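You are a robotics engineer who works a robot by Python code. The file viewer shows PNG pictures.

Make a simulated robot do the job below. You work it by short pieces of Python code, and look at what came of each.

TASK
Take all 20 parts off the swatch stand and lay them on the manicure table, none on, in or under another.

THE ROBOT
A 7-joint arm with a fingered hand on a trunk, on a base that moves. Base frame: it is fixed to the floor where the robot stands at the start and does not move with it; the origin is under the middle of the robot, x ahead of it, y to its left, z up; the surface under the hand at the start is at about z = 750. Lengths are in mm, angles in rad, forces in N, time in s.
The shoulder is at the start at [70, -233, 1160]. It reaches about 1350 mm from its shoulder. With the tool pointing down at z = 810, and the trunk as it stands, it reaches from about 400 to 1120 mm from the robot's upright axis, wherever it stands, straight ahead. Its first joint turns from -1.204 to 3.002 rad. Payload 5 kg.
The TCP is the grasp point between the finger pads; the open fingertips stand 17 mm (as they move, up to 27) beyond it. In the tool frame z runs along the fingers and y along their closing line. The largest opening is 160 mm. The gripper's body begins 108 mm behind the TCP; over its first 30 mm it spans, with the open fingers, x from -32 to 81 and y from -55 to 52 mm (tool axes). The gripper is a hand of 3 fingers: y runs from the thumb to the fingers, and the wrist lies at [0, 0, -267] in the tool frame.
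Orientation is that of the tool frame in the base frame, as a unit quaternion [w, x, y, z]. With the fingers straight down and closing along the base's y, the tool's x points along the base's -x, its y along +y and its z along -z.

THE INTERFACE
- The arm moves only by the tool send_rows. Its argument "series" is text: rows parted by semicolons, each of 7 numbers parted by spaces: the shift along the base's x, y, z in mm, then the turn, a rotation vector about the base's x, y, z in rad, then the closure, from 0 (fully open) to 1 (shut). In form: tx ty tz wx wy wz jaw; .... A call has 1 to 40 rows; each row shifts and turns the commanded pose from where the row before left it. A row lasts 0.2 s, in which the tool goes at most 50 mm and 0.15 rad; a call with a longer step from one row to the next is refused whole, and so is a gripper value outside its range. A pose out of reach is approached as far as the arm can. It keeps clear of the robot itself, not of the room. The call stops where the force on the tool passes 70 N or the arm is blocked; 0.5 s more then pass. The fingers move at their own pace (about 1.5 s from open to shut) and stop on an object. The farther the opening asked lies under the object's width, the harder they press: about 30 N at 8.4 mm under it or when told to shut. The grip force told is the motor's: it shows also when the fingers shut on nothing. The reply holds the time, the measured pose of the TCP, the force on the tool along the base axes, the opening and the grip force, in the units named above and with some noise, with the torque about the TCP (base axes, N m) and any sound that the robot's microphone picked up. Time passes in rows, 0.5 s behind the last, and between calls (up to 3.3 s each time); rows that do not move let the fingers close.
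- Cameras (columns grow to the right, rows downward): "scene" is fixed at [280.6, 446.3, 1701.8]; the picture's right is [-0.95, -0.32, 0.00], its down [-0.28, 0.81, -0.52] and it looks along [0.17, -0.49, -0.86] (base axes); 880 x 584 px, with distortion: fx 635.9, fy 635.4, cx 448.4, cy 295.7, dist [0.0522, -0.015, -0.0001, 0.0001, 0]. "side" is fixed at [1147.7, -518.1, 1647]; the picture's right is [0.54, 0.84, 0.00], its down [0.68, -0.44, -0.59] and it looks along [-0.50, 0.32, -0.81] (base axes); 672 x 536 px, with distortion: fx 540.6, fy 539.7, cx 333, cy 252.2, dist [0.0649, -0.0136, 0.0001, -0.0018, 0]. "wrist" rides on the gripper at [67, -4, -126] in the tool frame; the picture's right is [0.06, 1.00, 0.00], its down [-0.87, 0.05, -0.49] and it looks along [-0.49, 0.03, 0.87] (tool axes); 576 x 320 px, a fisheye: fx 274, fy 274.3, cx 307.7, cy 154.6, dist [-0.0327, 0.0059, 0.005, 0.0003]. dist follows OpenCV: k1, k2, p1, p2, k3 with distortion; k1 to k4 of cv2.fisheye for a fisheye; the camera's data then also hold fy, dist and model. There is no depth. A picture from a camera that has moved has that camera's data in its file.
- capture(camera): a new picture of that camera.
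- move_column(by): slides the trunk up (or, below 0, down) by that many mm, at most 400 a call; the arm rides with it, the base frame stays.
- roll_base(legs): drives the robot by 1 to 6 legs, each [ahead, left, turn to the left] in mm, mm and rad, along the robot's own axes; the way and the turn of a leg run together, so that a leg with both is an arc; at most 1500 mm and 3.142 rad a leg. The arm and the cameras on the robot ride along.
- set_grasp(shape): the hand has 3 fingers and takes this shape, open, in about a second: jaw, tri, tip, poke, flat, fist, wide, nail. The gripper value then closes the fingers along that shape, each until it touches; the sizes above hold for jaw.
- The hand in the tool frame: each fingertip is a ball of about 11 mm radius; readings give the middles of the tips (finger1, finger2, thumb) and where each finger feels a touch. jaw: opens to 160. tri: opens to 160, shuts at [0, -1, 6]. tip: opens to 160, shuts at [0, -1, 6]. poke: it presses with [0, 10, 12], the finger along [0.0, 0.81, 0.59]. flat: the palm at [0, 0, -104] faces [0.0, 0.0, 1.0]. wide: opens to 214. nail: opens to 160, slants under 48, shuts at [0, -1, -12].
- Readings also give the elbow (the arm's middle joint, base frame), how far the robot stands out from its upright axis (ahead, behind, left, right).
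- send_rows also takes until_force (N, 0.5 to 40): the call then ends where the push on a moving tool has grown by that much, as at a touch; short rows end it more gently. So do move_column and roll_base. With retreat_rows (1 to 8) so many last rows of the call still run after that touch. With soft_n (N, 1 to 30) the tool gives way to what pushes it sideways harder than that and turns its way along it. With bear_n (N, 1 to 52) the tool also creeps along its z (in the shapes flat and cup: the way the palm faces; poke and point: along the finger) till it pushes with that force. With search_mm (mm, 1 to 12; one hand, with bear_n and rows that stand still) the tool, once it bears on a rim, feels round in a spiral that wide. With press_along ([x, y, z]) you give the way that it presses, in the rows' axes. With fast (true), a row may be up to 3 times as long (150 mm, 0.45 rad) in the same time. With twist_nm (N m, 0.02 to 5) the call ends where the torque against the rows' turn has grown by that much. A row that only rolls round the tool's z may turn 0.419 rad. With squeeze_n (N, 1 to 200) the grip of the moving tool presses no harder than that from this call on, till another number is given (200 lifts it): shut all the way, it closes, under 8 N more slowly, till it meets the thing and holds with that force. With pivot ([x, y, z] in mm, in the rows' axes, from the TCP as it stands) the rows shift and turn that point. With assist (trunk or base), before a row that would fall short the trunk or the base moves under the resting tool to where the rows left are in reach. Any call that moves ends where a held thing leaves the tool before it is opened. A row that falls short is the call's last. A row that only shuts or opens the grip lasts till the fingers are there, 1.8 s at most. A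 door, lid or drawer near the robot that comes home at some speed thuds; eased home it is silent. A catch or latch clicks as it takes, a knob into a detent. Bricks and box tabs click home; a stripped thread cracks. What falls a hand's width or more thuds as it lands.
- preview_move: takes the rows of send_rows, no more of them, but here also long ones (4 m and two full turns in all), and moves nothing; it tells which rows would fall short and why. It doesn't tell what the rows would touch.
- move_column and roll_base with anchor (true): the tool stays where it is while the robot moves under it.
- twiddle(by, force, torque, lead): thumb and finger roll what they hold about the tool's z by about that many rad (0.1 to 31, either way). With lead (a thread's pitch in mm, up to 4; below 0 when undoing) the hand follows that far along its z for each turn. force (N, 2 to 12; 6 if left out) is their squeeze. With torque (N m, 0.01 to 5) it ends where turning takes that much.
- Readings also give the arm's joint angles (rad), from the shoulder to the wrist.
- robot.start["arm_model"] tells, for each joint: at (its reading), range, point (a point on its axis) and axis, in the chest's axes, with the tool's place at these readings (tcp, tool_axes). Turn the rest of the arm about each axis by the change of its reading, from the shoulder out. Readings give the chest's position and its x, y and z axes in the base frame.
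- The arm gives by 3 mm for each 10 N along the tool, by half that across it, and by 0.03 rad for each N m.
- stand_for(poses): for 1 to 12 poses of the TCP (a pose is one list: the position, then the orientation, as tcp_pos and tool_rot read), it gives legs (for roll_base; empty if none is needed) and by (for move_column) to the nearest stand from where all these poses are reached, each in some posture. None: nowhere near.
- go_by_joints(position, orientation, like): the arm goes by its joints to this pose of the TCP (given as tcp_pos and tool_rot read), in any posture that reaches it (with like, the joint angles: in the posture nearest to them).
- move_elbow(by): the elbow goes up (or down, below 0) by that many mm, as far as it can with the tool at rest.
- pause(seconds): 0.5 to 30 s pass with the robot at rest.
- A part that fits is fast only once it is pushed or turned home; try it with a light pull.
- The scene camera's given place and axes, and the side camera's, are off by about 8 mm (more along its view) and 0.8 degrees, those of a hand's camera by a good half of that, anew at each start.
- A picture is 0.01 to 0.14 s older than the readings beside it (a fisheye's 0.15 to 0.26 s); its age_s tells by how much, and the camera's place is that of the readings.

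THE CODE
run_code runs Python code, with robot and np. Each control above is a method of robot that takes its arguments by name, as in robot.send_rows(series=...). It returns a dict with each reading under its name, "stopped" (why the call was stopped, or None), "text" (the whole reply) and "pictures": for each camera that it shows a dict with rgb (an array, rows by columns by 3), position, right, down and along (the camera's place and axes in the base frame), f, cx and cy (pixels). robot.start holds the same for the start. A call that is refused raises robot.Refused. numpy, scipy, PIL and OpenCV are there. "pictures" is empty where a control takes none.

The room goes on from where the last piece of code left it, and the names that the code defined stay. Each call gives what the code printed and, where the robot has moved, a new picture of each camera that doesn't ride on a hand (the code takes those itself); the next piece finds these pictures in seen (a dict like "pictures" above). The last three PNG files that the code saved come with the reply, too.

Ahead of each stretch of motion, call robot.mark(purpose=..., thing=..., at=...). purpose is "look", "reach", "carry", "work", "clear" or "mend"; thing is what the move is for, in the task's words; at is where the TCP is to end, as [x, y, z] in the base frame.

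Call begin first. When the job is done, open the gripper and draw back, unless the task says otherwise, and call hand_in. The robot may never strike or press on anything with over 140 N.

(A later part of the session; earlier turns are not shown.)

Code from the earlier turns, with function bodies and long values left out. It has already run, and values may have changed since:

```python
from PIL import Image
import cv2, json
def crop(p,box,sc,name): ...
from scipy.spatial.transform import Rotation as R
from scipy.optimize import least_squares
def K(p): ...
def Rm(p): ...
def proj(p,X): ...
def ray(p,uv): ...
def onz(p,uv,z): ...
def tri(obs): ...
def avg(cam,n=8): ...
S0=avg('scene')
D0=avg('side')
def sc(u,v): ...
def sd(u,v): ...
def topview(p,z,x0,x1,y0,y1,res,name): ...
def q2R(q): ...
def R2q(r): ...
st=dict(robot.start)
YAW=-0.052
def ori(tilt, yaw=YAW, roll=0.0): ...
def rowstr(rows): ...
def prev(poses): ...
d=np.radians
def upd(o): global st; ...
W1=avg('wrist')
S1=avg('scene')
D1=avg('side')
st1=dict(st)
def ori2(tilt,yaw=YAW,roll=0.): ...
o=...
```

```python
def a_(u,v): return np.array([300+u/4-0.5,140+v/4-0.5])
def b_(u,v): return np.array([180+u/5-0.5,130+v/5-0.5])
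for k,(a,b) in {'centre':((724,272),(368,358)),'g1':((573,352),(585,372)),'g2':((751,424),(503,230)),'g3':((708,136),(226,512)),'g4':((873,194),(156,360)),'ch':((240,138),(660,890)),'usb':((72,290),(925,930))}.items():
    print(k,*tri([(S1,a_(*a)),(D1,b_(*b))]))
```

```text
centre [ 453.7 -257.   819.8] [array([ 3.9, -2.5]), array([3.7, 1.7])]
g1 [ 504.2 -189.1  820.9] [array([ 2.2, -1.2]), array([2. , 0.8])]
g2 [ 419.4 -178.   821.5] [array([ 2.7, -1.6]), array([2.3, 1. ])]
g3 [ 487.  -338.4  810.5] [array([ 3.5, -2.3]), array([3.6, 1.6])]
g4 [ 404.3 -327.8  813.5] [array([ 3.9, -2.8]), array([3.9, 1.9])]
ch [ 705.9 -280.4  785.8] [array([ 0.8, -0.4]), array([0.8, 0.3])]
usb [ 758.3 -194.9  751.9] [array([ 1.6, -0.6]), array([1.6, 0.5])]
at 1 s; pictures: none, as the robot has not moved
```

```python
from scipy.spatial.transform import Slerp
from scipy.interpolate import PchipInterpolator
print([robot.capture(camera='wrist')['pictures']['wrist']['position'] for i in range(4)])
CAMT=np.array([67,-4,-126.])
cmd={'p':np.array([674.7,-167.6,1112.8]),'r':q2R(st['tool_rot']),'j':0.}
def J(w): return float(np.clip(1-w/160,0,1))
def mkrows(wps,step=45,rot=0.14):
    # wps: (pos,rot,jaw[,step])
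    rows=[];p=cmd['p'].copy();r=cmd['r'];j=cmd['j']
    for w in wps:
        P=np.array(w[0],float);Q=w[1] if w[1] is not None else r;jj=w[2] if w[2] is not None else j
        s=w[3] if len(w)>3 else step
        rv=(Q*r.inv()).as_rotvec()
        n=max(1,int(np.ceil(np.linalg.norm(P-p)/s-1e-6)),int(np.ceil(np.linalg.norm(rv)/rot-1e-6)))
        for i in range(n): rows.append([*((P-p)/n),*(rv/n),j+(jj-j)*(i+1)/n])
        p,r,j=P,Q,jj
    return rows,(p,r,j)
def brief(o):
    ks=['stopped','tcp_pos','contact_force','gripper_width','grasp_force','fingertips','joint angles']
    print(' | '.join(f'{k}:{o.get(k)}' for k in ks))
    ex=[l for l in o['text'].split('\n') if not l.split(':')[0] in ('time','tcp_pos','tool_rot','contact_force','ft_torque','gripper_width','grasp_force','shape','fingertips','joint angles','elbow','trunk travel left (down, up)','robot x, y, heading','stands out','chest position','chest axes')]
    if ex: print('   ',ex)
def go(wps,step=45,rot=0.14,quiet=False,**kw):
    rows,(p,r,j)=mkrows(wps,step,rot)
    o=upd(robot.send_rows(series=rowstr(rows),**kw))
    cmd.update(p=p,r=r,j=j)
    if not quiet:
        brief(o);print('   err',np.array(o['tcp_pos'])-p,np.round((q2R(o['tool_rot'])*r.inv()).as_rotvec(),3).tolist())
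    return o
views=[]
def snap(n=6):
    v={'W':avg('wrist',n),'S':avg('scene',n),'D':avg('side',n),'st':dict(st),'cmd':dict(cmd)};views.append(v);return v
views.append({'W':W1,'S':S1,'D':D1,'st':st1,'cmd':dict(cmd)})
robot.mark(purpose='reach',thing='swatch stick (blue row, first)',at=[612,31,908])
o=go([([630,-50,1010],ori(d(35)),J(24))])
v=snap()
crop(v['W'],(0,0,576,320),2.5,'a.png')
```

```text
[array([ 607.2, -172.4, 1238.7]), array([ 607.2, -172.4, 1238.7]), array([ 607.2, -172.4, 1238.7]), array([ 607.2, -172.4, 1238.7])]
stopped:None | tcp_pos:[629.3, -48.4, 1011.3] | contact_force:[-0.5, -1.3, -0.1] | gripper_width:23.7 | grasp_force:0.1 | fingertips:[[15.4, 21.7, 6.7], [-14.8, 22.2, 5.3], [-0.6, -22.6, 5.2]] | joint angles:[2.168, 0.845, -2.0, 2.201, -0.719, 0.391, 0.021]
    ["joints allow a turn about the tool's z of: [2.967, -2.967]"]
   err [-0.7  1.6  1.3] [0.003, 0.005, 0.003]
at 4 s; pictures: scene, side, a.png
```

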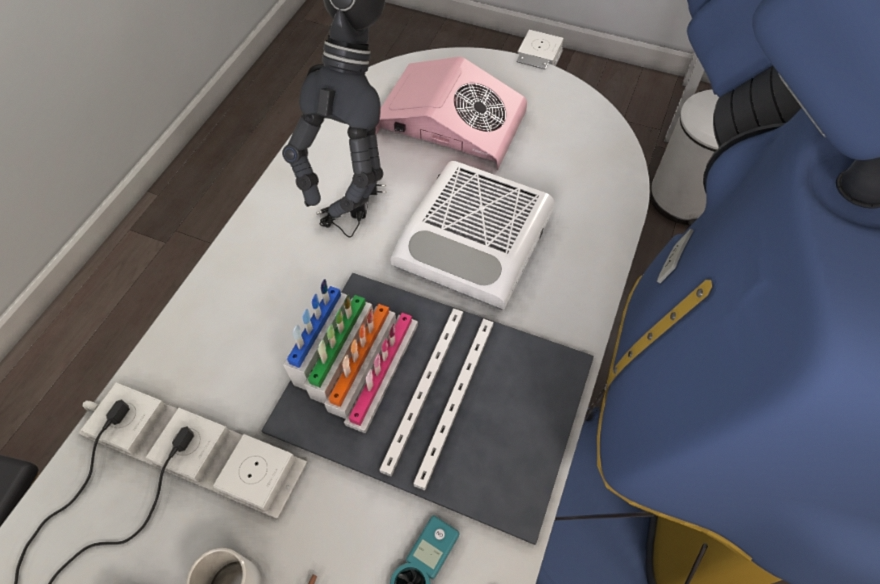

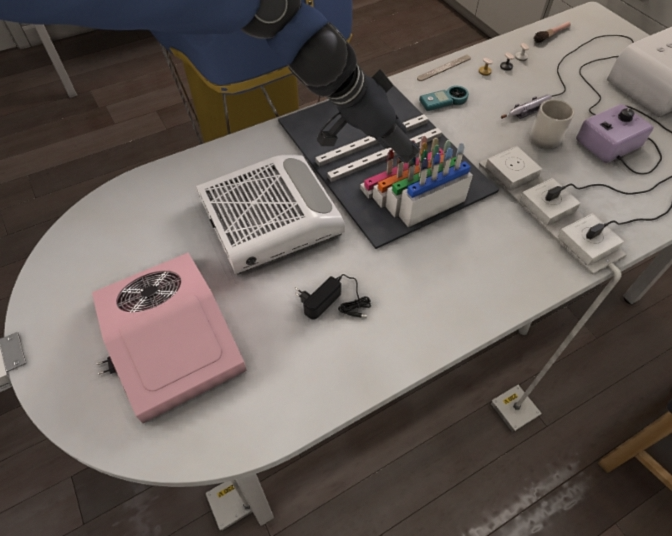

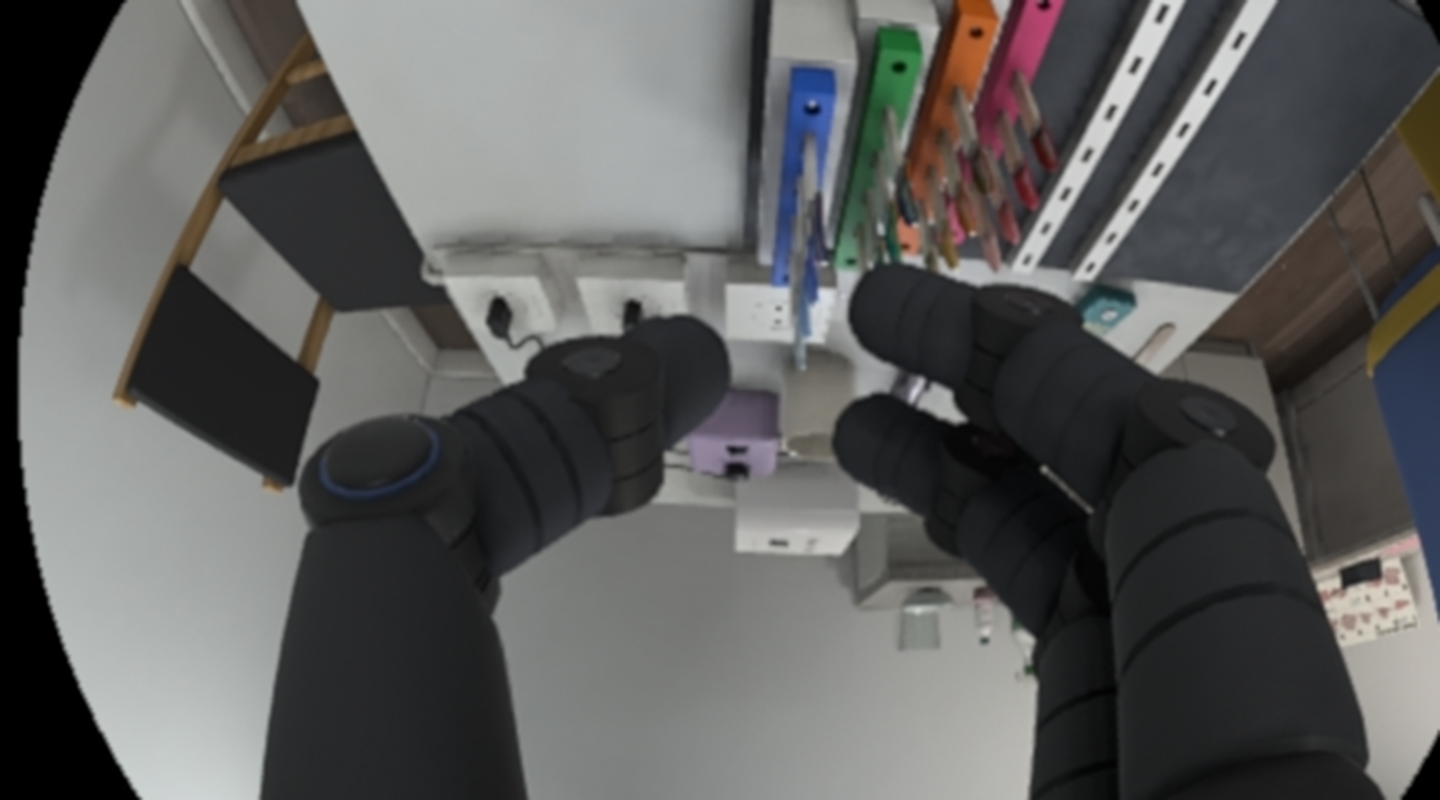

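```python
robot.mark(purpose='reach',thing='swatch stick (blue row, first)',at=[616,31,896])
o=upd(robot.set_grasp(shape='jaw'));cmd['j']=0.
A=ori(d(55))
o=go([([617,-22,945],A,J(14),13)])
v=snap()
crop(v['W'],(0,0,576,320),2.5,'a.png');crop(v['S'],(260,120,440,380),4,'b.png');crop(v['D'],(320,60,500,240),5,'c.png')
```

```text
stopped:None | tcp_pos:[615.9, -20.3, 946.8] | contact_force:[0.3, 0.5, -1.0] | gripper_width:79.7 | grasp_force:0.1 | fingertips:[[15.0, 43.0, 5.9], [-15.1, 42.9, 5.5], [0.1, -57.0, 4.6]] | joint angles:[1.911, 0.977, -2.012, 2.251, -0.386, 0.255, -0.131]
    ["joints allow a turn about the tool's z of: [3.142, -2.793]"]
   err [-1.1  1.7  1.8] [-0.001, -0.003, 0.003]
at 8 s; pictures: scene, side, a.png, b.png, c.png
```

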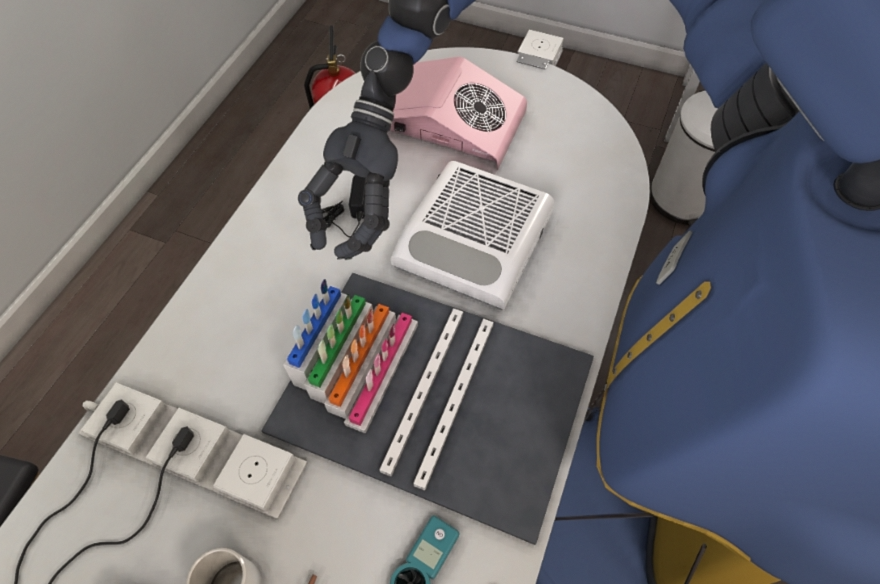

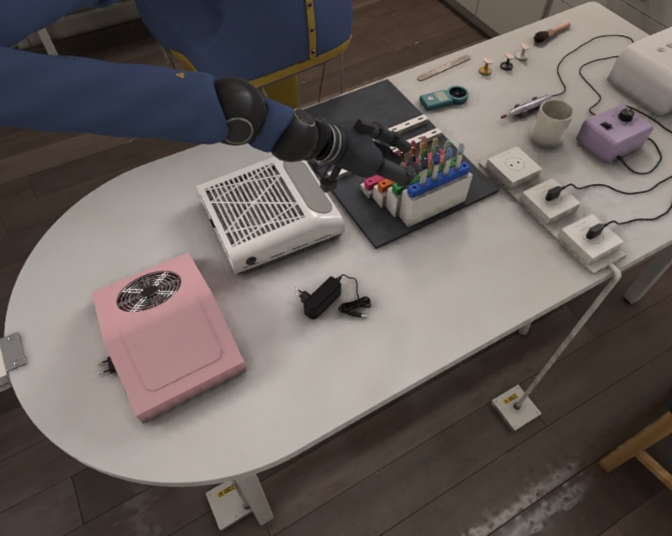

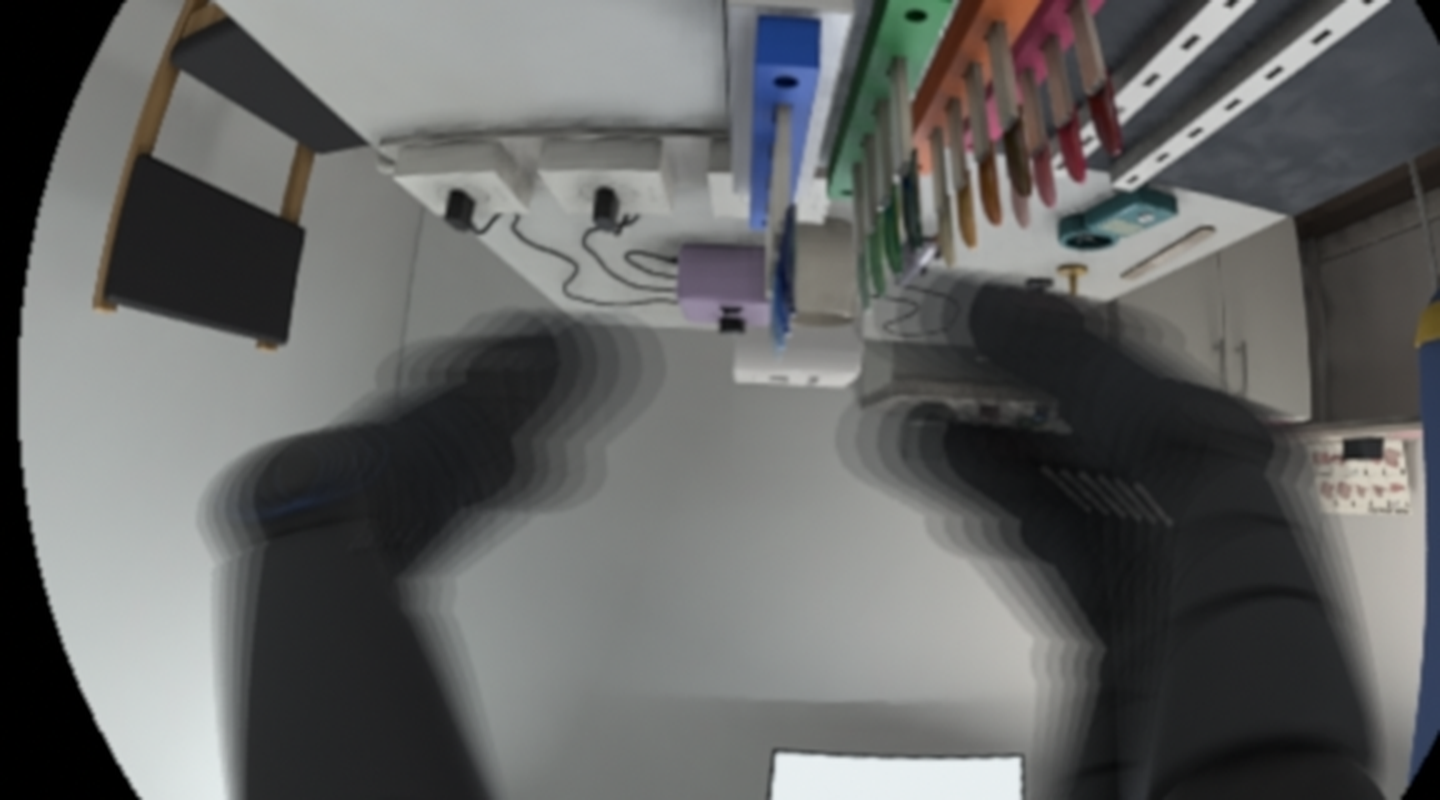

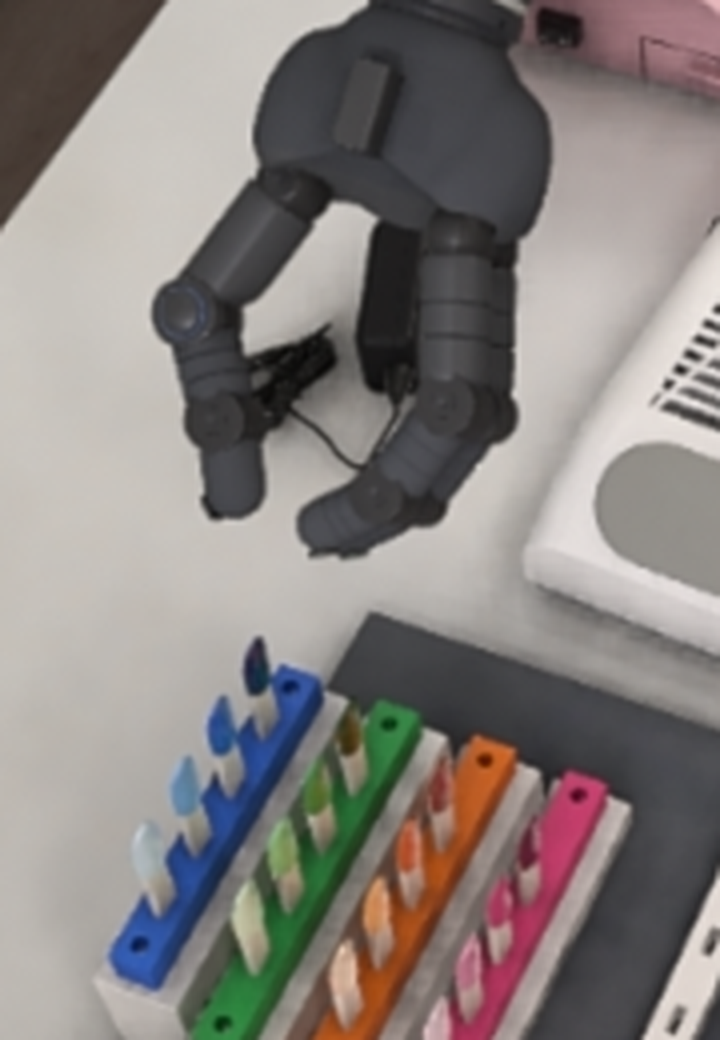

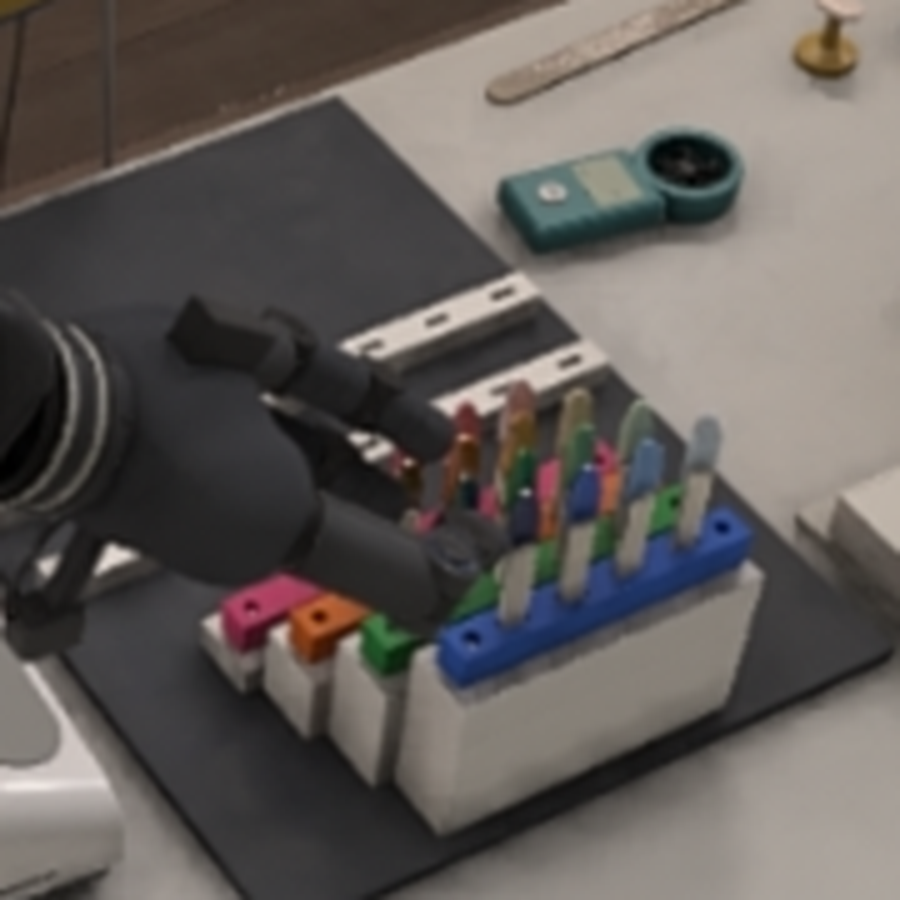

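```python
views.pop()
o=upd(robot.pause(seconds=0.5));brief(o)
v=snap(8)
crop(v['W'],(0,0,576,320),2.5,'a.png');crop(v['S'],(280,140,420,320),6,'b.png');crop(v['W'],(270,0,480,150),7,'c.png')
print(v['W']['position'])
```

```text
stopped:None | tcp_pos:[615.5, -20.6, 946.7] | contact_force:[0.8, -0.2, 0.0] | gripper_width:13.9 | grasp_force:0.1 | fingertips:[[14.7, 15.8, 6.5], [-15.3, 16.6, 6.0], [-0.7, -19.4, 3.3]] | joint angles:[1.911, 0.979, -2.012, 2.251, -0.386, 0.255, -0.131]
    ['mean force: [-0.15, 0.59, 0.3]']
[ 613.2 -160.5  963.8]
at 8 s; pictures: scene, side, a.png, b.png, c.png
```

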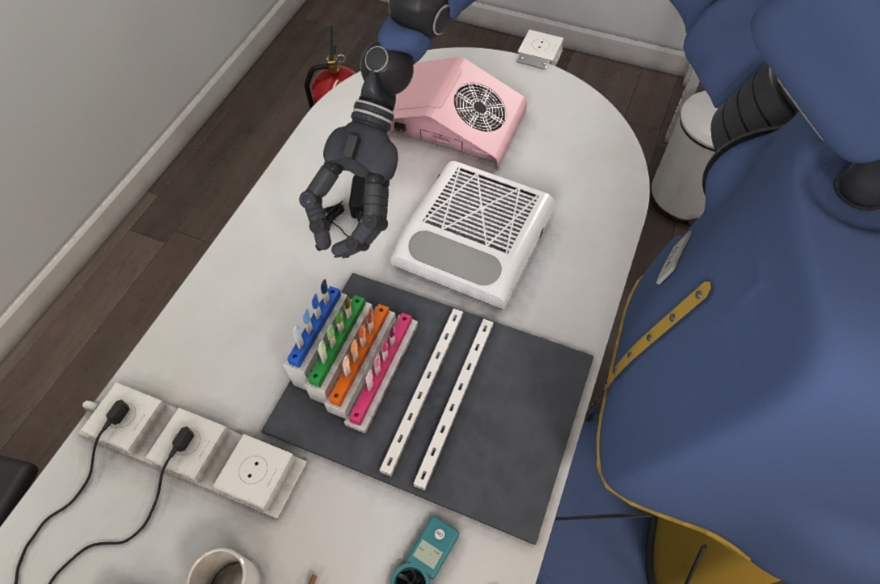

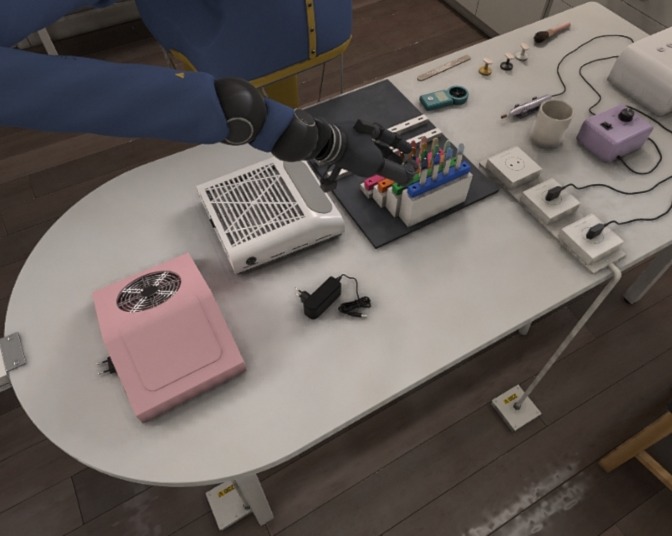

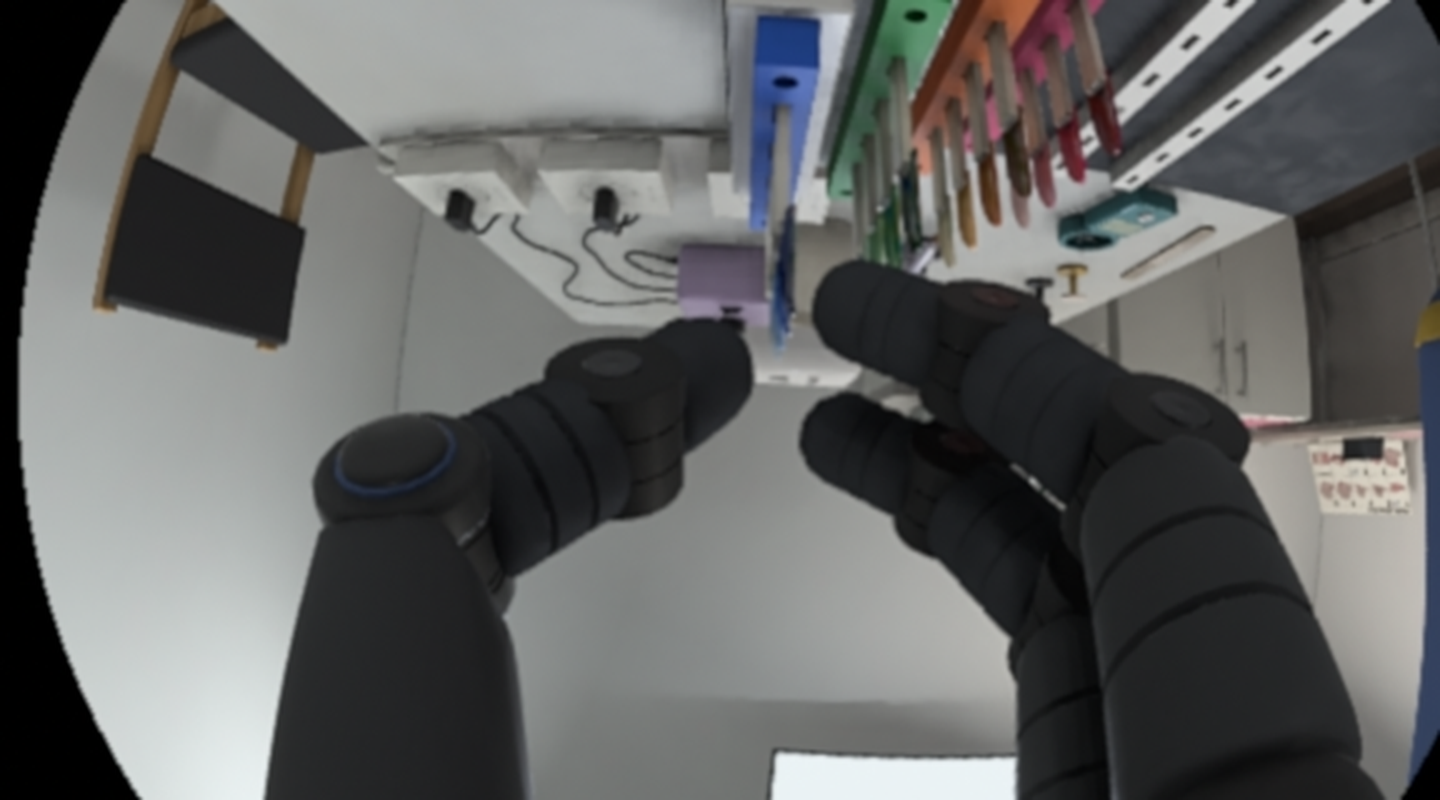

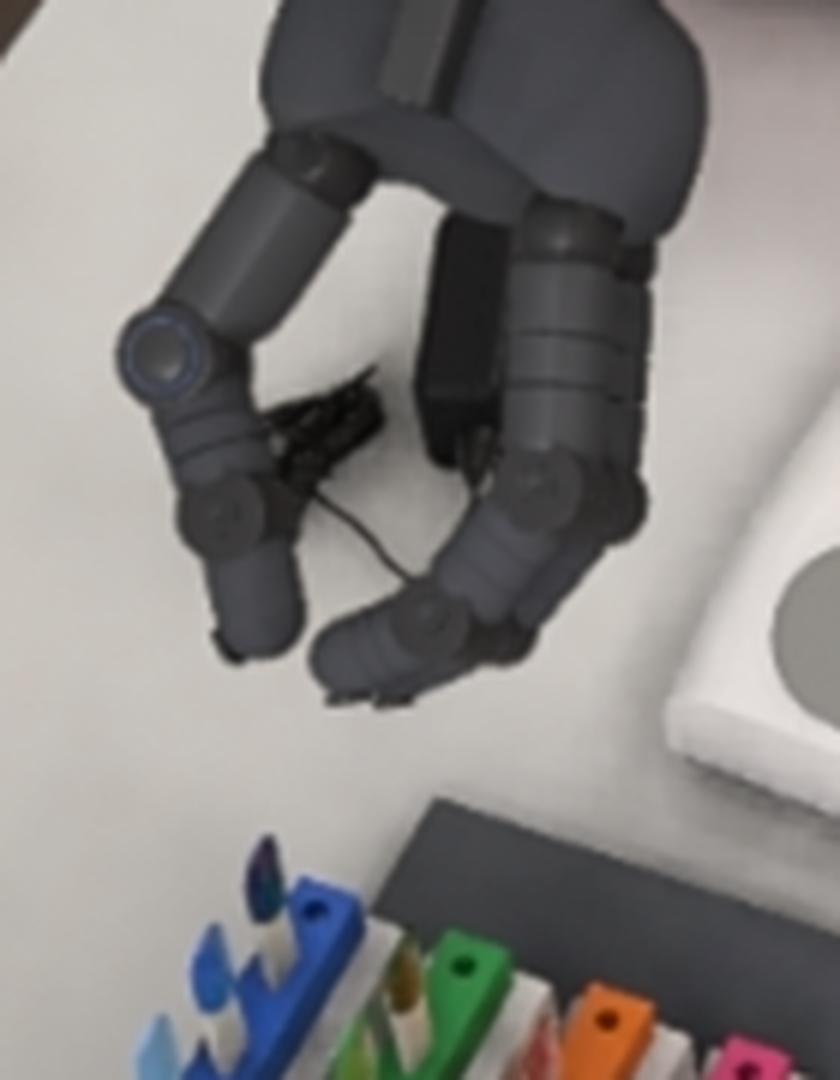

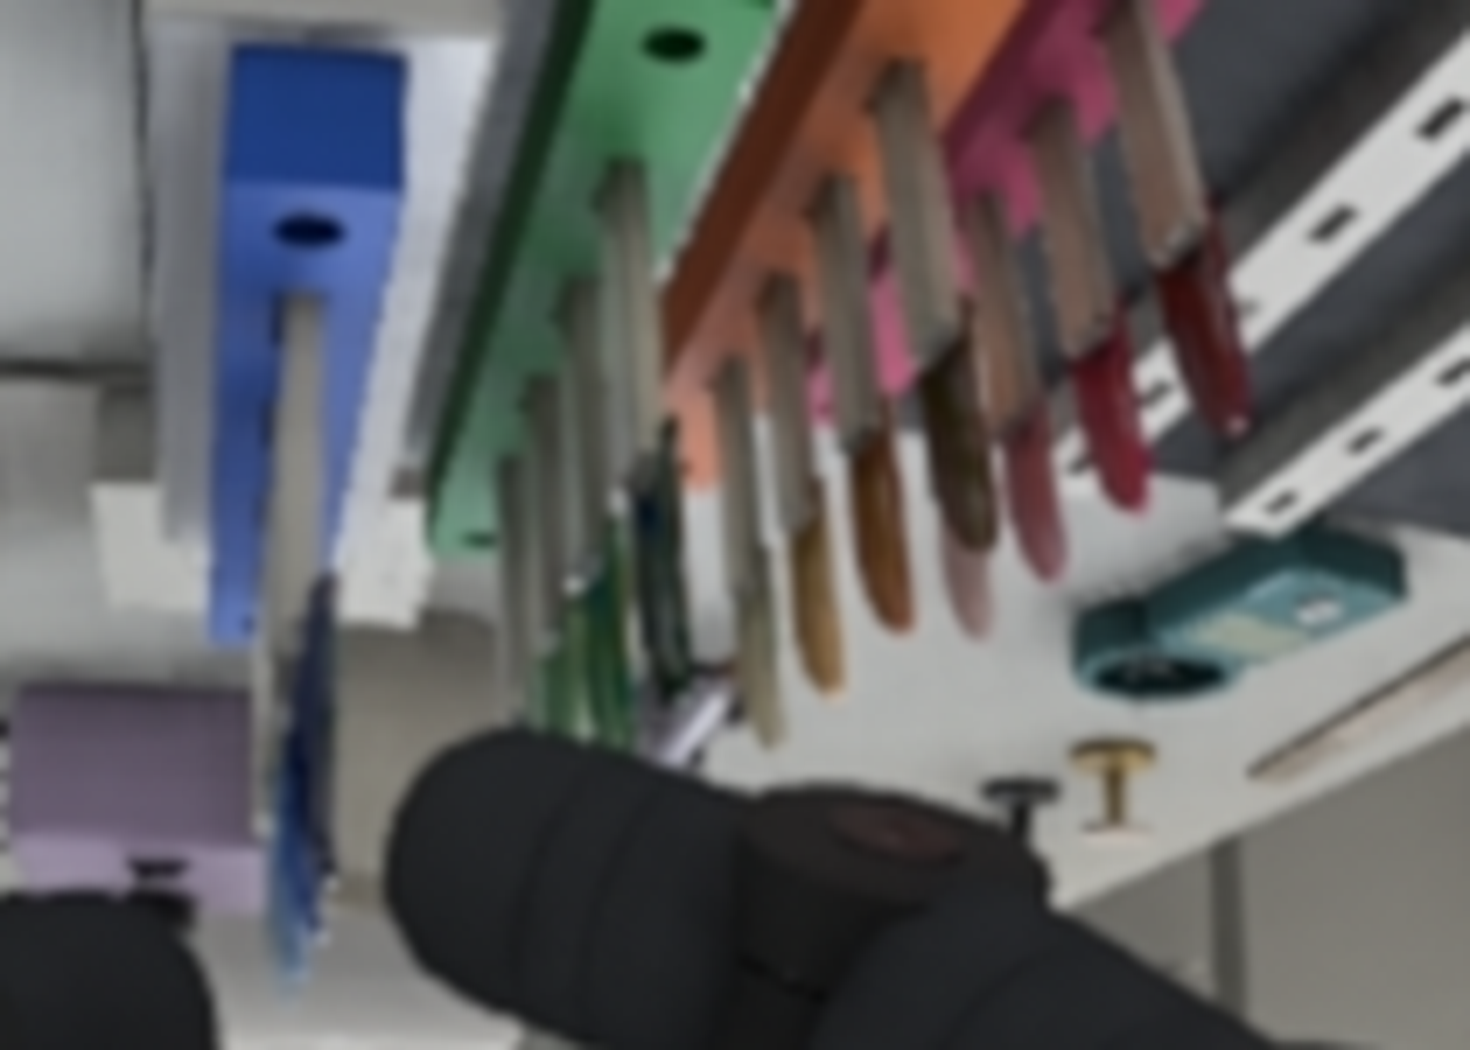

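```python
def blob(p,uv,r=4):
    g=p['rgb'].astype(float).max(2); uv=np.array(uv,float)
    for it in range(4):
        u0,v0=int(round(uv[0])),int(round(uv[1]))
        ys,xs=np.mgrid[max(v0-r,0):v0+r+1,u0-r:u0+r+1]
        a=g[ys,xs]; m=np.hypot(xs-uv[0],ys-uv[1])<=r
        bg=np.percentile(a[m],70); w=np.clip(bg-a-0.35*(bg-a[m].min()),0,None)*m
        uv=np.array([(w*xs).sum(),(w*ys).sum()])/w.sum()
    return uv
Wa,Wb,Wc=views[0]['W'],views[1]['W'],views[2]['W']
cams={'S':S0,'D':D0,'Wa':Wa,'Wb':Wb,'Wc':Wc}
obs={}
def add(n,c,uv,r=3,ref=True):
    u=blob(cams[c],uv,r) if ref else np.array(uv,float)
    if np.linalg.norm(u-uv)>1.5: print('moved',n,c,u-uv)
    obs.setdefault(n,{})[c]=u
w25=lambda u,v:np.array([u/2.5-0.5,v/2.5-0.5]); w2=lambda u,v:np.array([u/2-0.5,v/2-0.5])
for n,uv in dict(bR=(362,159),bL=(174,482),gR=(486,205),gL=(278,580),oR=(605,250),oL=(381,679),pR=(722,293),pL=(482,775)).items(): add(n,'S',sc(*uv))
for n,uv in dict(bR=(519,543),bL=(870,387),gR=(410,526),gL=(802,352),oR=(308,513),pR=(210,498)).items(): add(n,'D',sd(*uv),2)
for n,uv in dict(bR=(812,107),gR=(899,67),oR=(976,33),gL=(851,261)).items(): add(n,'Wb',w25(*uv),4 if n!='gL' else 2)
for n,uv in dict(bR=(786,82),gR=(915,16),gL=(846,193)).items(): add(n,'Wc',w25(*uv),6 if n!='gL' else 2)
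for n,uv in dict(bR=(873,86),gR=(857,35)).items(): add(n,'Wa',w2(*uv),3)
A_s=[(974,291),(932,382),(890,477),(845,575),(798,677),(750,783),(700,892),(650,1007)]
B_s=[(1125,343),(1086,437),(1045,533),(1003,633),(959,738),(913,846),(866,959),(818,1077)]
for i in range(8): add('A%d'%i,'S',sc(*A_s[i]),4);add('B%d'%i,'S',sc(*B_s[i]),4)
c5=lambda u,v:np.array([270+u/5-0.5,v/5-0.5])
for i,uv in enumerate([(329,862),(402,832),(475,802),(546,773)]): add('A%d'%i,'D',c5(*uv),3)
add('A7','D',c5(820,661),3)
for i,uv in enumerate([(268,787),(341,757),(413,729),(483,701),(552,673),(620,647)]): add('B%d'%i,'D',c5(*uv),3)
for i,uv in zip(range(1,8),[(1161,14),(1135,65),(1110,113),(1086,156),(1065,194),(1046,229),(1027,258)]): add('A%d'%i,'Wb',w25(*uv),3)
for i,uv in zip(range(2,8),[(1239,41),(1210,87),(1183,130),(1157,169),(1133,203),(1111,235)]): pass
X0={n:tri([(cams[c],u) for c,u in o.items() if c in 'SD'])[0] for n,o in obs.items() if 'S' in o and 'D' in o}
for n in ['A0','A1','A2','A3','A7','B0','B1','B2','B3','B4','B5']: print(n,X0[n],proj(Wb,X0[n])[0]*2.5,proj(Wc,X0[n])[0]*2.5)
crop(Wb,(380,0,530,130),8,'a.png')
```

```text
A0 [435.1 -50.5 775.6] [1177.4  -43.3] [1330.3 -107.2]
A1 [437.1 -12.6 776.1] [1150.6   12.3] [1273.4  -50. ]
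A2 [439.2  25.1 776.5] [1125.    63.5] [1223.7   -0.4]
A3 [441.2  62.8 776.8] [1100.6  110.3] [1180.    42.7]
A7 [449.6 212.5 779.2] [1019.6  257.1] [1054.2  165.9]
B0 [380.9 -47.9 775.9] [1256.3  -12. ] [1419.9  -50. ]
B1 [383.   -9.6 777.6] [1228.    40.4] [1362.1   -0.7]
B2 [385.2  27.6 777.2] [1199.6   85.6] [1310.1   37.9]
B3 [387.1  65.4 778.6] [1173.5  129.7] [1264.5   75.5]
B4 [389.2 102.5 778.1] [1148.2  167.5] [1223.4  105.4]
B5 [391.4 140.4 779.2] [1124.5  204.2] [1186.6  134.5]
at 8 s; pictures: a.png
```

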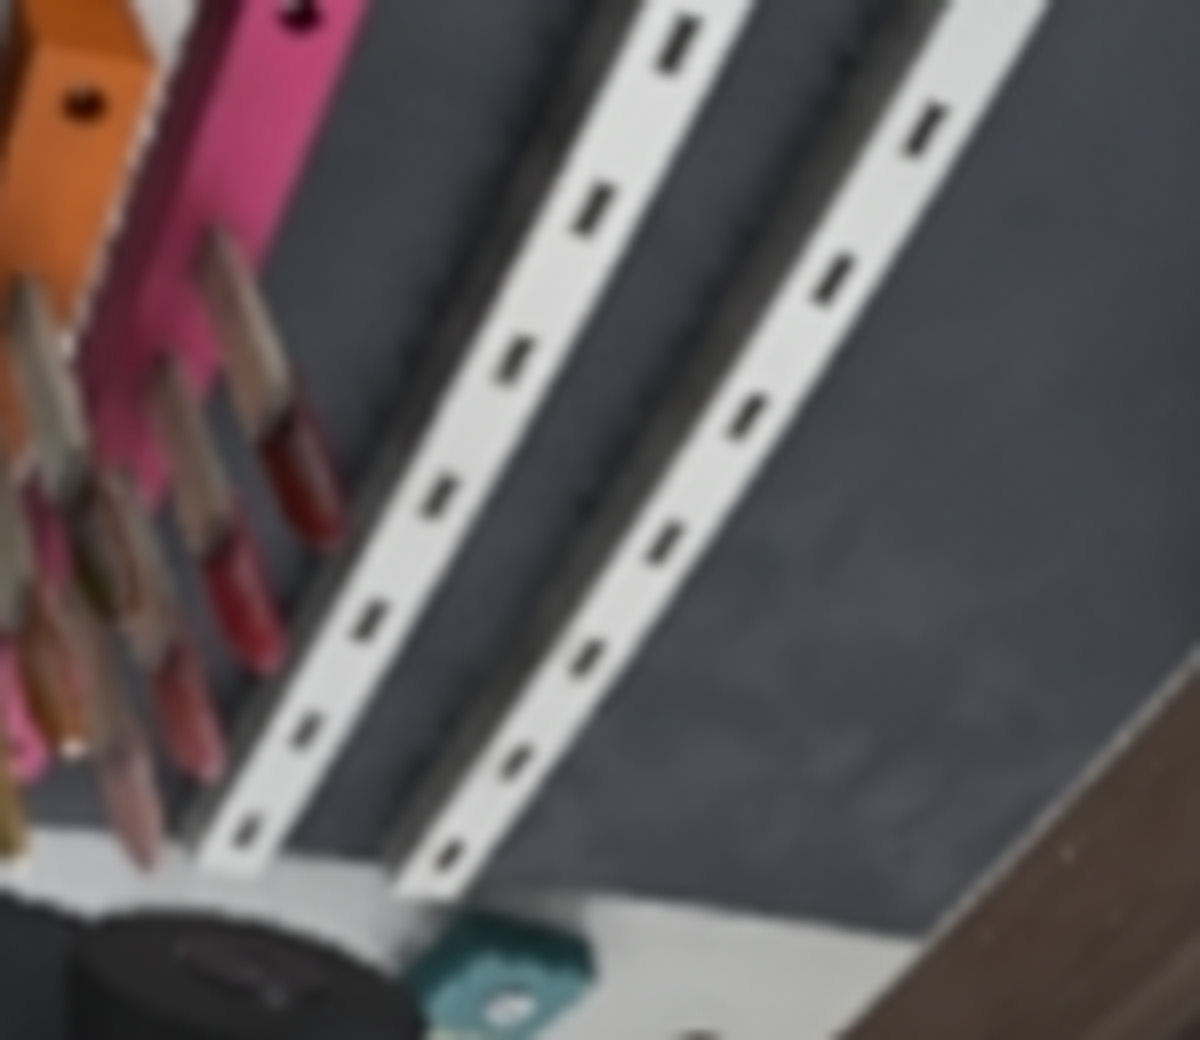

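```python
c8=lambda u,v:np.array([380+u/8-0.5,v/8-0.5]); c7=lambda u,v:np.array([270+u/7-0.5,v/7-0.5])
for i,uv in zip(range(1,8),[(925,130),(832,280),(745,417),(663,543),(587,657),(515,762),(448,856)]): add('B%d'%i,'Wb',c8(*uv),ref=False)
for i,uv in zip(range(1,8),[(678,44),(593,210),(514,361),(439,497),(370,621),(307,731),(247,832)]): add('A%d'%i,'Wb',c8(*uv),ref=False)
for n,uv in dict(A3=(1440,120),A4=(1332,224),A6=(1152,395),B5=(1455,374),B6=(1364,441),B7=(1282,502)).items(): add(n,'Wc',c7(*uv),ref=False)
for n,uv in dict(B4=(1232,104),B3=(1274,73),B2=(1321,38)).items(): add(n,'Wc',w25(*uv),ref=False)
add('mat1','S',sc(465,64),ref=False);add('mat1','D',sd(250,966),ref=False);add('mat1','Wa',w2(713,80),ref=False)
add('usb','S',a_(72,290),ref=False);add('usb','D',b_(925,930),ref=False);add('usb','Wa',w2(583,200),ref=False)
from scipy.ndimage import map_coordinates
def edgepts(p,c,rad,angs,span=5):
    g=p['rgb'].astype(float).mean(2);out=[]
    for a in angs:
        e=np.array([np.cos(np.radians(a)),np.sin(np.radians(a))]);t=np.arange(rad-span,rad+span,0.1)
        P=c+t[:,None]*e;val=map_coordinates(g,[P[:,1],P[:,0]],order=3)
        gr=np.gradient(val);k=np.argmax(gr)
        if gr[k]>0.5: out.append(P[k])
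    return np.array(out)
sil=[] # cam, view idx, tip idx, pts
sil.append(('Wc',2,0,edgepts(Wc,w25(865,313),20.5,range(130,260,10))))
sil.append(('Wc',2,1,edgepts(Wc,w25(847,439),18.5,range(130,250,10))))
sil.append(('Wc',2,2,edgepts(Wc,w25(700,371),20.5,list(range(-10,50,8))+[-90,-100])))
sil.append(('Wb',1,0,edgepts(Wb,w25(901,315),20.5,range(130,260,10))))
sil.append(('Wb',1,1,edgepts(Wb,w25(880,441),18.5,range(130,270,10))))
sil.append(('Wb',1,2,edgepts(Wb,w25(678,367),20.5,range(-100,20,10))))
sil.append(('Wa',0,0,edgepts(Wa,w2(943,267),16,range(150,290,10))))
sil.append(('Wa',0,1,edgepts(Wa,w2(913,356),15,range(170,280,10))))
sil.append(('Wa',0,2,edgepts(Wa,w2(310,278),16.5,range(-110,20,10))))
c6=lambda u,v:np.array([280+u/6-0.5,140+v/6-0.5])
S2=views[2]['S']
sil.append(('S',2,2,edgepts(S2,c6(258,615),7.2,range(-10,100,12),3)))
sil.append(('S',2,1,edgepts(S2,c6(350,657),6.8,range(140,260,12),3)))
sil.append(('S',1,2,edgepts(views[1]['S'],np.array([311.5,198.5]),7.5,range(60,180,15),4)))
sil.append(('D',0,0,edgepts(D1,c5(727,627),6.6,range(90,180,15),3)))
sil.append(('D',0,2,edgepts(D1,c5(165,835),7.5,range(60,130,15),3)))
def mod(p,x):
    q=dict(p);M=Rm(p) # offsets in the camera's own axes
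    q['position']=p['position']+x[:3]@M
    M2=R.from_rotvec(x[3:]).as_matrix().T@M
    q['right'],q['down'],q['along']=M2
    return q
vi={'Wa':0,'Wb':1,'Wc':2}
def toolpose(W):
    # tool pose that belongs to a wrist picture
    Rt=R.from_matrix(Rm(W).T@RCT); return W['position']-Rt.apply(PCT),Rt
Rt=q2R(views[2]['st']['tool_rot']);RCT=np.mean([Rm(v['W'])@q2R(v['st']['tool_rot']).as_matrix() for v in views],0)
PCT=np.mean([q2R(v['st']['tool_rot']).inv().apply(v['W']['position']-np.array(v['st']['tcp_pos'])) for v in views],0);print(PCT,[q2R(v['st']['tool_rot']).inv().apply(v['W']['position']-np.array(v['st']['tcp_pos'])) for v in views])
names=[n for n in obs if len(obs[n])>=2]
P0=np.array([tri([(cams[c],u) for c,u in obs[n].items()])[0] for n in names])
def getc(x,c):
    if c=='S': return mod(cams[c],x[0:6])
    if c=='D': return mod(cams[c],x[6:12])
    return mod(mod(cams[c],x[12:18]),x[19+6*vi[c]:25+6*vi[c]])
def res(x):
    r=[];C={c:getc(x,c) for c in cams};P=x[37:].reshape(-1,3)
    for c in cams:
        ix=[i for i,n in enumerate(names) if c in obs[n]]
        r+=list(((proj(C[c],P[ix])-np.array([obs[names[i]][c] for i in ix]))/0.35).ravel())
    for c,k,t,pp in sil:
        if len(pp)==0: continue
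        s_=views[k]['st'];Rt=q2R(s_['tool_rot'])
        T=views[k]['W']['position']-Rt.apply(PCT) if c[0]=='W' else np.array(s_['tcp_pos'])
        cen=T+Rt.apply(s_['fingertips'][t]);cc=mod(cams[c],x[12:18]) if c[0]=='W' else C[c]
        dd=np.linalg.norm(np.cross(ray(cc,pp),cen-cc['position']),axis=1)
        r+=list((dd-x[18])/(0.6 if c[0]=='W' else 1.0)/np.sqrt(len(pp)/2))
    sp=np.array([6,6,10,.01,.01,.01])
    r+=list(x[0:6]/sp)+list(x[6:12]/sp)+list(x[12:18]/(sp*.55))+[(x[18]-11)/.5]+list((x[19:37].reshape(3,6)/np.array([.6,.6,.6,.002,.002,.002])).ravel())
    # level: the strips' slots lie at one height
    z=np.array([P[i,2] for i,n in enumerate(names) if n[0] in 'AB']);r+=list((z-z.mean())/0.3)
    return np.array(r)
x0=np.r_[np.zeros(18),11,np.zeros(18),P0.ravel()]
sol=least_squares(res,x0,loss='soft_l1',x_scale='jac');xs=sol.x
np.set_printoptions(precision=3);print(sol.cost,len(sol.fun),xs[:6],xs[6:12],xs[12:18],xs[18],xs[19:37].reshape(3,6));np.set_printoptions(precision=1)
PP=dict(zip(names,xs[37:].reshape(-1,3)))
for n in names: print(n,PP[n],{c:np.round(proj(getc(xs,c),PP[n])[0]-u,1).tolist() for c,u in obs[n].items()})
cov=np.linalg.inv(sol.jac.T@sol.jac);print(np.sqrt(np.diag(cov))[37:43])
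```

```text
[  67.1   -4.5 -125.5] [array([  67.8,   -4.6, -125.8]), array([  67.4,   -3.7, -126.5]), array([  66.2,   -5.1, -124.4])]
69.53050618767845 357 [  2.537   0.284 -14.005   0.003   0.001  -0.002] [-3.662 -7.681 12.125 -0.008  0.008 -0.006] [-4.026 -3.019  8.322  0.005  0.002  0.001] 11.651256689023834 [[ 0.296  0.105 -0.087 -0.     0.002  0.001]
 [ 0.216 -0.175  0.076  0.    -0.     0.   ]
 [ 0.443  0.38  -0.87   0.     0.003  0.001]]
bR [620.   11.9 859.3] {'S': [0.1, -0.0], 'D': [0.2, 0.2], 'Wb': [-0.0, -0.2], 'Wc': [0.0, 0.2], 'Wa': [0.0, -0.1]}
bL [625.6 132.9 859.6] {'S': [-0.0, 0.0], 'D': [-0.0, -0.0]}
gR [584.    3.7 837.3] {'S': [-0.1, -0.1], 'D': [0.0, 0.1], 'Wb': [0.1, 0.1], 'Wc': [0.1, -0.1], 'Wa': [0.1, 0.1]}
gL [590.4 144.  837.3] {'S': [0.4, 0.1], 'D': [0.0, 0.3], 'Wb': [0.2, 0.1], 'Wc': [-0.3, 0.1]}
oR [547.9  -4.3 815.3] {'S': [-0.0, -0.0], 'D': [0.2, 0.1], 'Wb': [0.1, -0.0]}
pR [511.8 -12.6 793.7] {'S': [-0.0, 0.0], 'D': [-0.0, -0.0]}
A0 [436.5 -50.9 774.7] {'S': [0.0, -0.1], 'D': [0.1, -0.0]}
B0 [382.1 -48.1 774.6] {'S': [0.1, -0.2], 'D': [0.3, -0.2]}
A1 [438.3 -12.9 774.7] {'S': [0.0, -0.0], 'D': [0.1, -0.1], 'Wb': [0.0, -0.0]}
B1 [383.8 -10.2 774.7] {'S': [0.2, -0.0], 'D': [0.1, 0.2], 'Wb': [-0.1, 0.1]}
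A2 [440.2  24.9 774.7] {'S': [-0.1, 0.0], 'D': [-0.0, -0.1], 'Wb': [0.0, -0.1]}
B2 [385.8  27.6 774.7] {'S': [0.0, 0.0], 'D': [0.1, -0.2], 'Wb': [0.0, 0.0], 'Wc': [0.0, -0.2]}
A3 [442.1  62.8 774.7] {'S': [-0.2, 0.1], 'D': [-0.0, -0.1], 'Wb': [-0.2, 0.0], 'Wc': [0.3, -0.1]}
B3 [387.7  65.1 774.7] {'S': [0.0, -0.0], 'D': [-0.0, 0.2], 'Wb': [0.0, 0.1], 'Wc': [0.0, 0.1]}
A4 [443.9 100.1 774.7] {'S': [-0.1, 0.1], 'Wb': [-0.0, -0.0], 'Wc': [0.1, -0.0]}
B4 [389.6 102.6 774.6] {'S': [-0.0, -0.1], 'D': [0.1, -0.1], 'Wb': [-0.0, -0.0], 'Wc': [0.0, 0.2]}
A5 [445.6 137.7 774.8] {'S': [-0.0, 0.1], 'Wb': [0.0, -0.1]}
B5 [391.3 140.5 774.7] {'S': [-0.0, 0.1], 'D': [-0.2, 0.0], 'Wb': [-0.1, 0.2], 'Wc': [0.0, -0.2]}
A6 [447.5 175.3 774.7] {'S': [-0.1, 0.1], 'Wb': [-0.1, 0.0], 'Wc': [0.2, -0.1]}
B6 [393.  178.1 774.7] {'S': [0.1, -0.0], 'Wb': [0.0, 0.0], 'Wc': [-0.1, 0.1]}
A7 [449.4 213.1 774.8] {'S': [-0.1, 0.1], 'D': [-0.5, 0.0], 'Wb': [-0.0, -0.1]}
B7 [394.8 215.6 774.7] {'S': [0.1, -0.0], 'Wb': [0.1, -0.0], 'Wc': [-0.2, 0.0]}
mat1 [642.2 -88.4 758.8] {'S': [-0.1, 0.1], 'D': [-0.6, -0.0], 'Wa': [0.1, 0.1]}
usb [ 759.8 -194.   758.2] {'S': [0.1, 0.0], 'D': [0.1, -0.0], 'Wa': [-0.1, 0.0]}
[0.6 0.9 1.1 1.  1.5 1.3]
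at 8 s; pictures: none, as the robot has not moved
```

```python
def cal(p,c):
    return mod(p,xs[0:6] if c=='S' else xs[6:12] if c=='D' else xs[12:18])
C={c:getc(xs,c) for c in cams}
for c,k,t,pp in sil:
    if len(pp)==0: continue
    s_=views[k]['st'];Rt=q2R(s_['tool_rot'])
    T=views[k]['W']['position']-Rt.apply(PCT) if c[0]=='W' else np.array(s_['tcp_pos'])
    cen=T+Rt.apply(s_['fingertips'][t]);cc=mod(cams[c],xs[12:18]) if c[0]=='W' else C[c]
    print(c,k,t,np.linalg.norm(np.cross(ray(cc,pp),cen-cc['position']),axis=1))
def onplane(p,uv,P,n):
    dd=ray(p,uv);t=((np.array(P)-p['position'])@n)/(dd@n);return p['position']+dd*t[:,None]
YAW=-np.arctan2(449.4-436.5,213.1+50.9);print(YAW)
ex=np.array([np.cos(YAW),np.sin(YAW),0]);ey=np.array([-np.sin(YAW),np.cos(YAW),0]);ez=np.array([0,0,1.])
O=(PP['bR']+PP['bL'])/2;O[2]=0;E=np.array([ex,ey,ez])
loc=lambda P:(np.array(P)-O)@E.T
glob=lambda L:O+np.array(L,float)@E
print(O,{n:loc(PP[n]) for n in ['bR','bL','gR','gL','oR','pR']})
print(loc(onz(C['S'],obs['oL']['S'],815.3)),loc(onz(C['S'],obs['pL']['S'],793.5)))
def front(p,xl,name=None,res=0.15,y0=-105,y1=105,z0=745,z1=935):
    ys=np.arange(y0,y1,res);zs=np.arange(z1,z0,-res);Y,Z=np.meshgrid(ys,zs)
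    uv=proj(p,glob(np.c_[np.full(Y.size,xl),Y.ravel(),Z.ravel()])).reshape(Y.shape+(2,)).astype(np.float32)
    im=cv2.remap(p['rgb'],uv[...,0],uv[...,1],cv2.INTER_CUBIC)
    for y in range(int(np.ceil(y0/10))*10,y1,10):
        c=int((y-y0)/res);cv2.line(im,(c,0),(c,im.shape[0]),(255,255,0),1);cv2.putText(im,str(y),(c+2,12),0,0.4,(255,0,0),1)
    for z in range(int(np.ceil(z0/10))*10,z1,10):
        r=int((z1-z)/res);cv2.line(im,(0,r),(im.shape[1],r),(255,255,0),1);cv2.putText(im,str(z),(2,r-2),0,0.4,(255,0,0),1)
    Image.fromarray(im).save(name)
front(C['D'],0,'a.png',y0=-85,y1=85,z0=825,z1=940);front(C['S'],-3,'b.png',y0=-85,y1=85,z0=825,z1=940)
def sect(p,yl,name,res=0.15,x0=-135,x1=30,z0=770,z1=940):
    xs_=np.arange(x0,x1,res);zs=np.arange(z1,z0,-res);X,Z=np.meshgrid(xs_,zs)
    uv=proj(p,glob(np.c_[X.ravel(),np.full(X.size,yl),Z.ravel()])).reshape(X.shape+(2,)).astype(np.float32)
    im=cv2.remap(p['rgb'],uv[...,0],uv[...,1],cv2.INTER_CUBIC)
    for x in range(int(np.ceil(x0/10))*10,x1,10):
        c=int((x-x0)/res);cv2.line(im,(c,0),(c,im.shape[0]),(255,255,0),1);cv2.putText(im,str(x),(c+2,12),0,0.4,(255,0,0),1)
    for z in range(int(np.ceil(z0/10))*10,z1,10):
        r=int((z1-z)/res);cv2.line(im,(0,r),(im.shape[1],r),(255,255,0),1);cv2.putText(im,str(z),(2,r-2),0,0.4,(255,0,0),1)
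    Image.fromarray(im).save(name)
sect(C['Wc'],-44,'c.png')
S2c=cal(S2,'S');Tt=np.array(views[2]['st']['tcp_pos']);Rt=q2R(views[2]['st']['tool_rot']);xt=Rt.apply([1,0,0])
for n,uv,xo in [('thPIP',(395,452),16),('thDIP',(611,363),13),('fDIP',(996,297),27),('fPIP',(1182,407),28)]:
    print(n,Rt.inv().apply(onplane(C['Wc'],w25(*uv),Tt+xt*xo,xt)[0]-Tt))
for n,uv,xo in [('thPIP',(160,357),-16),('thDIP',(220,518),-13),('fDIP',(430,622),-27),('fPIP',(540,490),-28),('fMCP',(560,235),-27),('thMCP',(305,160),-14)]:
    print(n,Rt.inv().apply(onplane(S2c,c6(*uv),Tt+xt*xo,xt)[0]-Tt))
```

```text
Wc 2 0 [11.  11.6 11.6 11.9 12.3 12.2 12.3 12.2 12.3 12.2 12.1 11.8 11.5]
Wc 2 1 [11.6 12.2 12.5 12.6 13.  13.  12.8 12.9 12.9 12.5 12.5 12. ]
Wc 2 2 [12.5 12.3 12.5 12.2 12.1 11.9 11.5 11.3 12.5 12.3]
Wb 1 0 [10.8 11.1 11.  11.3 11.4 11.3 11.3 11.2 11.  11.  11.  10.8 10.4]
Wb 1 1 [10.6 11.  11.3 11.5 11.8 11.9 11.6 11.9 11.9 11.8 11.7 11.4 11.1 11.1]
Wb 1 2 [11.8 12.  12.1 11.9 11.7 11.5 11.4 11.2 10.9 10.7 10.7 10.7]
Wa 0 0 [10.7 10.5 10.8 11.  11.3 11.4 11.4 11.4 11.4 11.4 11.3 11.3 11.  10.7]
Wa 0 1 [10.3 10.6 10.8 10.9 11.  11.  11.  11.  11.1 11.  11.1]
Wa 0 2 [11.1 11.4 11.6 11.8 11.7 11.9 12.  12.  12.2 12.1 12.1 12.2 12.1]
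S 2 2 [12.6 12.6 12.8 12.6 12.6 12.5 12.4 12.2 11.9 11.9]
S 2 1 [10.8 11.4 12.  12.6 12.5 12.5 12.5 12.4 12.2 12.4]
S 1 2 [10.5 10.6 10.5 11.1 13.8 13.3 12.9 11.7]
D 0 0 [30.  28.1 26.1 20.9 18.1]
D 0 2 [ 9.   9.4  9.9 10.4 14.2]
-0.048824802147544706
[622.8  72.4   0. ] {'bR': array([  0.1, -60.6, 859.3]), 'bL': array([ -0.1,  60.6, 859.6]), 'gR': array([-35.3, -70.5, 837.3]), 'gL': array([-35.8,  69.9, 837.3]), 'oR': array([-71. , -80.3, 815.3]), 'pR': array([-106.7,  -90.3,  793.7])}
[[-71.1  79.8 815.3]] [[-106.6   89.8  793.5]]
thPIP [ 16.  -53.6 -51.9]
thDIP [ 13.  -30.6 -18.6]
fDIP [ 27.   32.5 -13.7]
fPIP [ 28.   48.7 -50.1]
thPIP [-16.  -55.5 -49.5]
thDIP [-13.  -29.9 -16.8]
fDIP [-27.   34.9 -10.2]
fPIP [-28.   51.8 -48.3]
fMCP [ -27.    37.5 -106.6]
thMCP [ -14.   -35.  -105.7]
at 8 s; pictures: a.png, b.png, c.png
```

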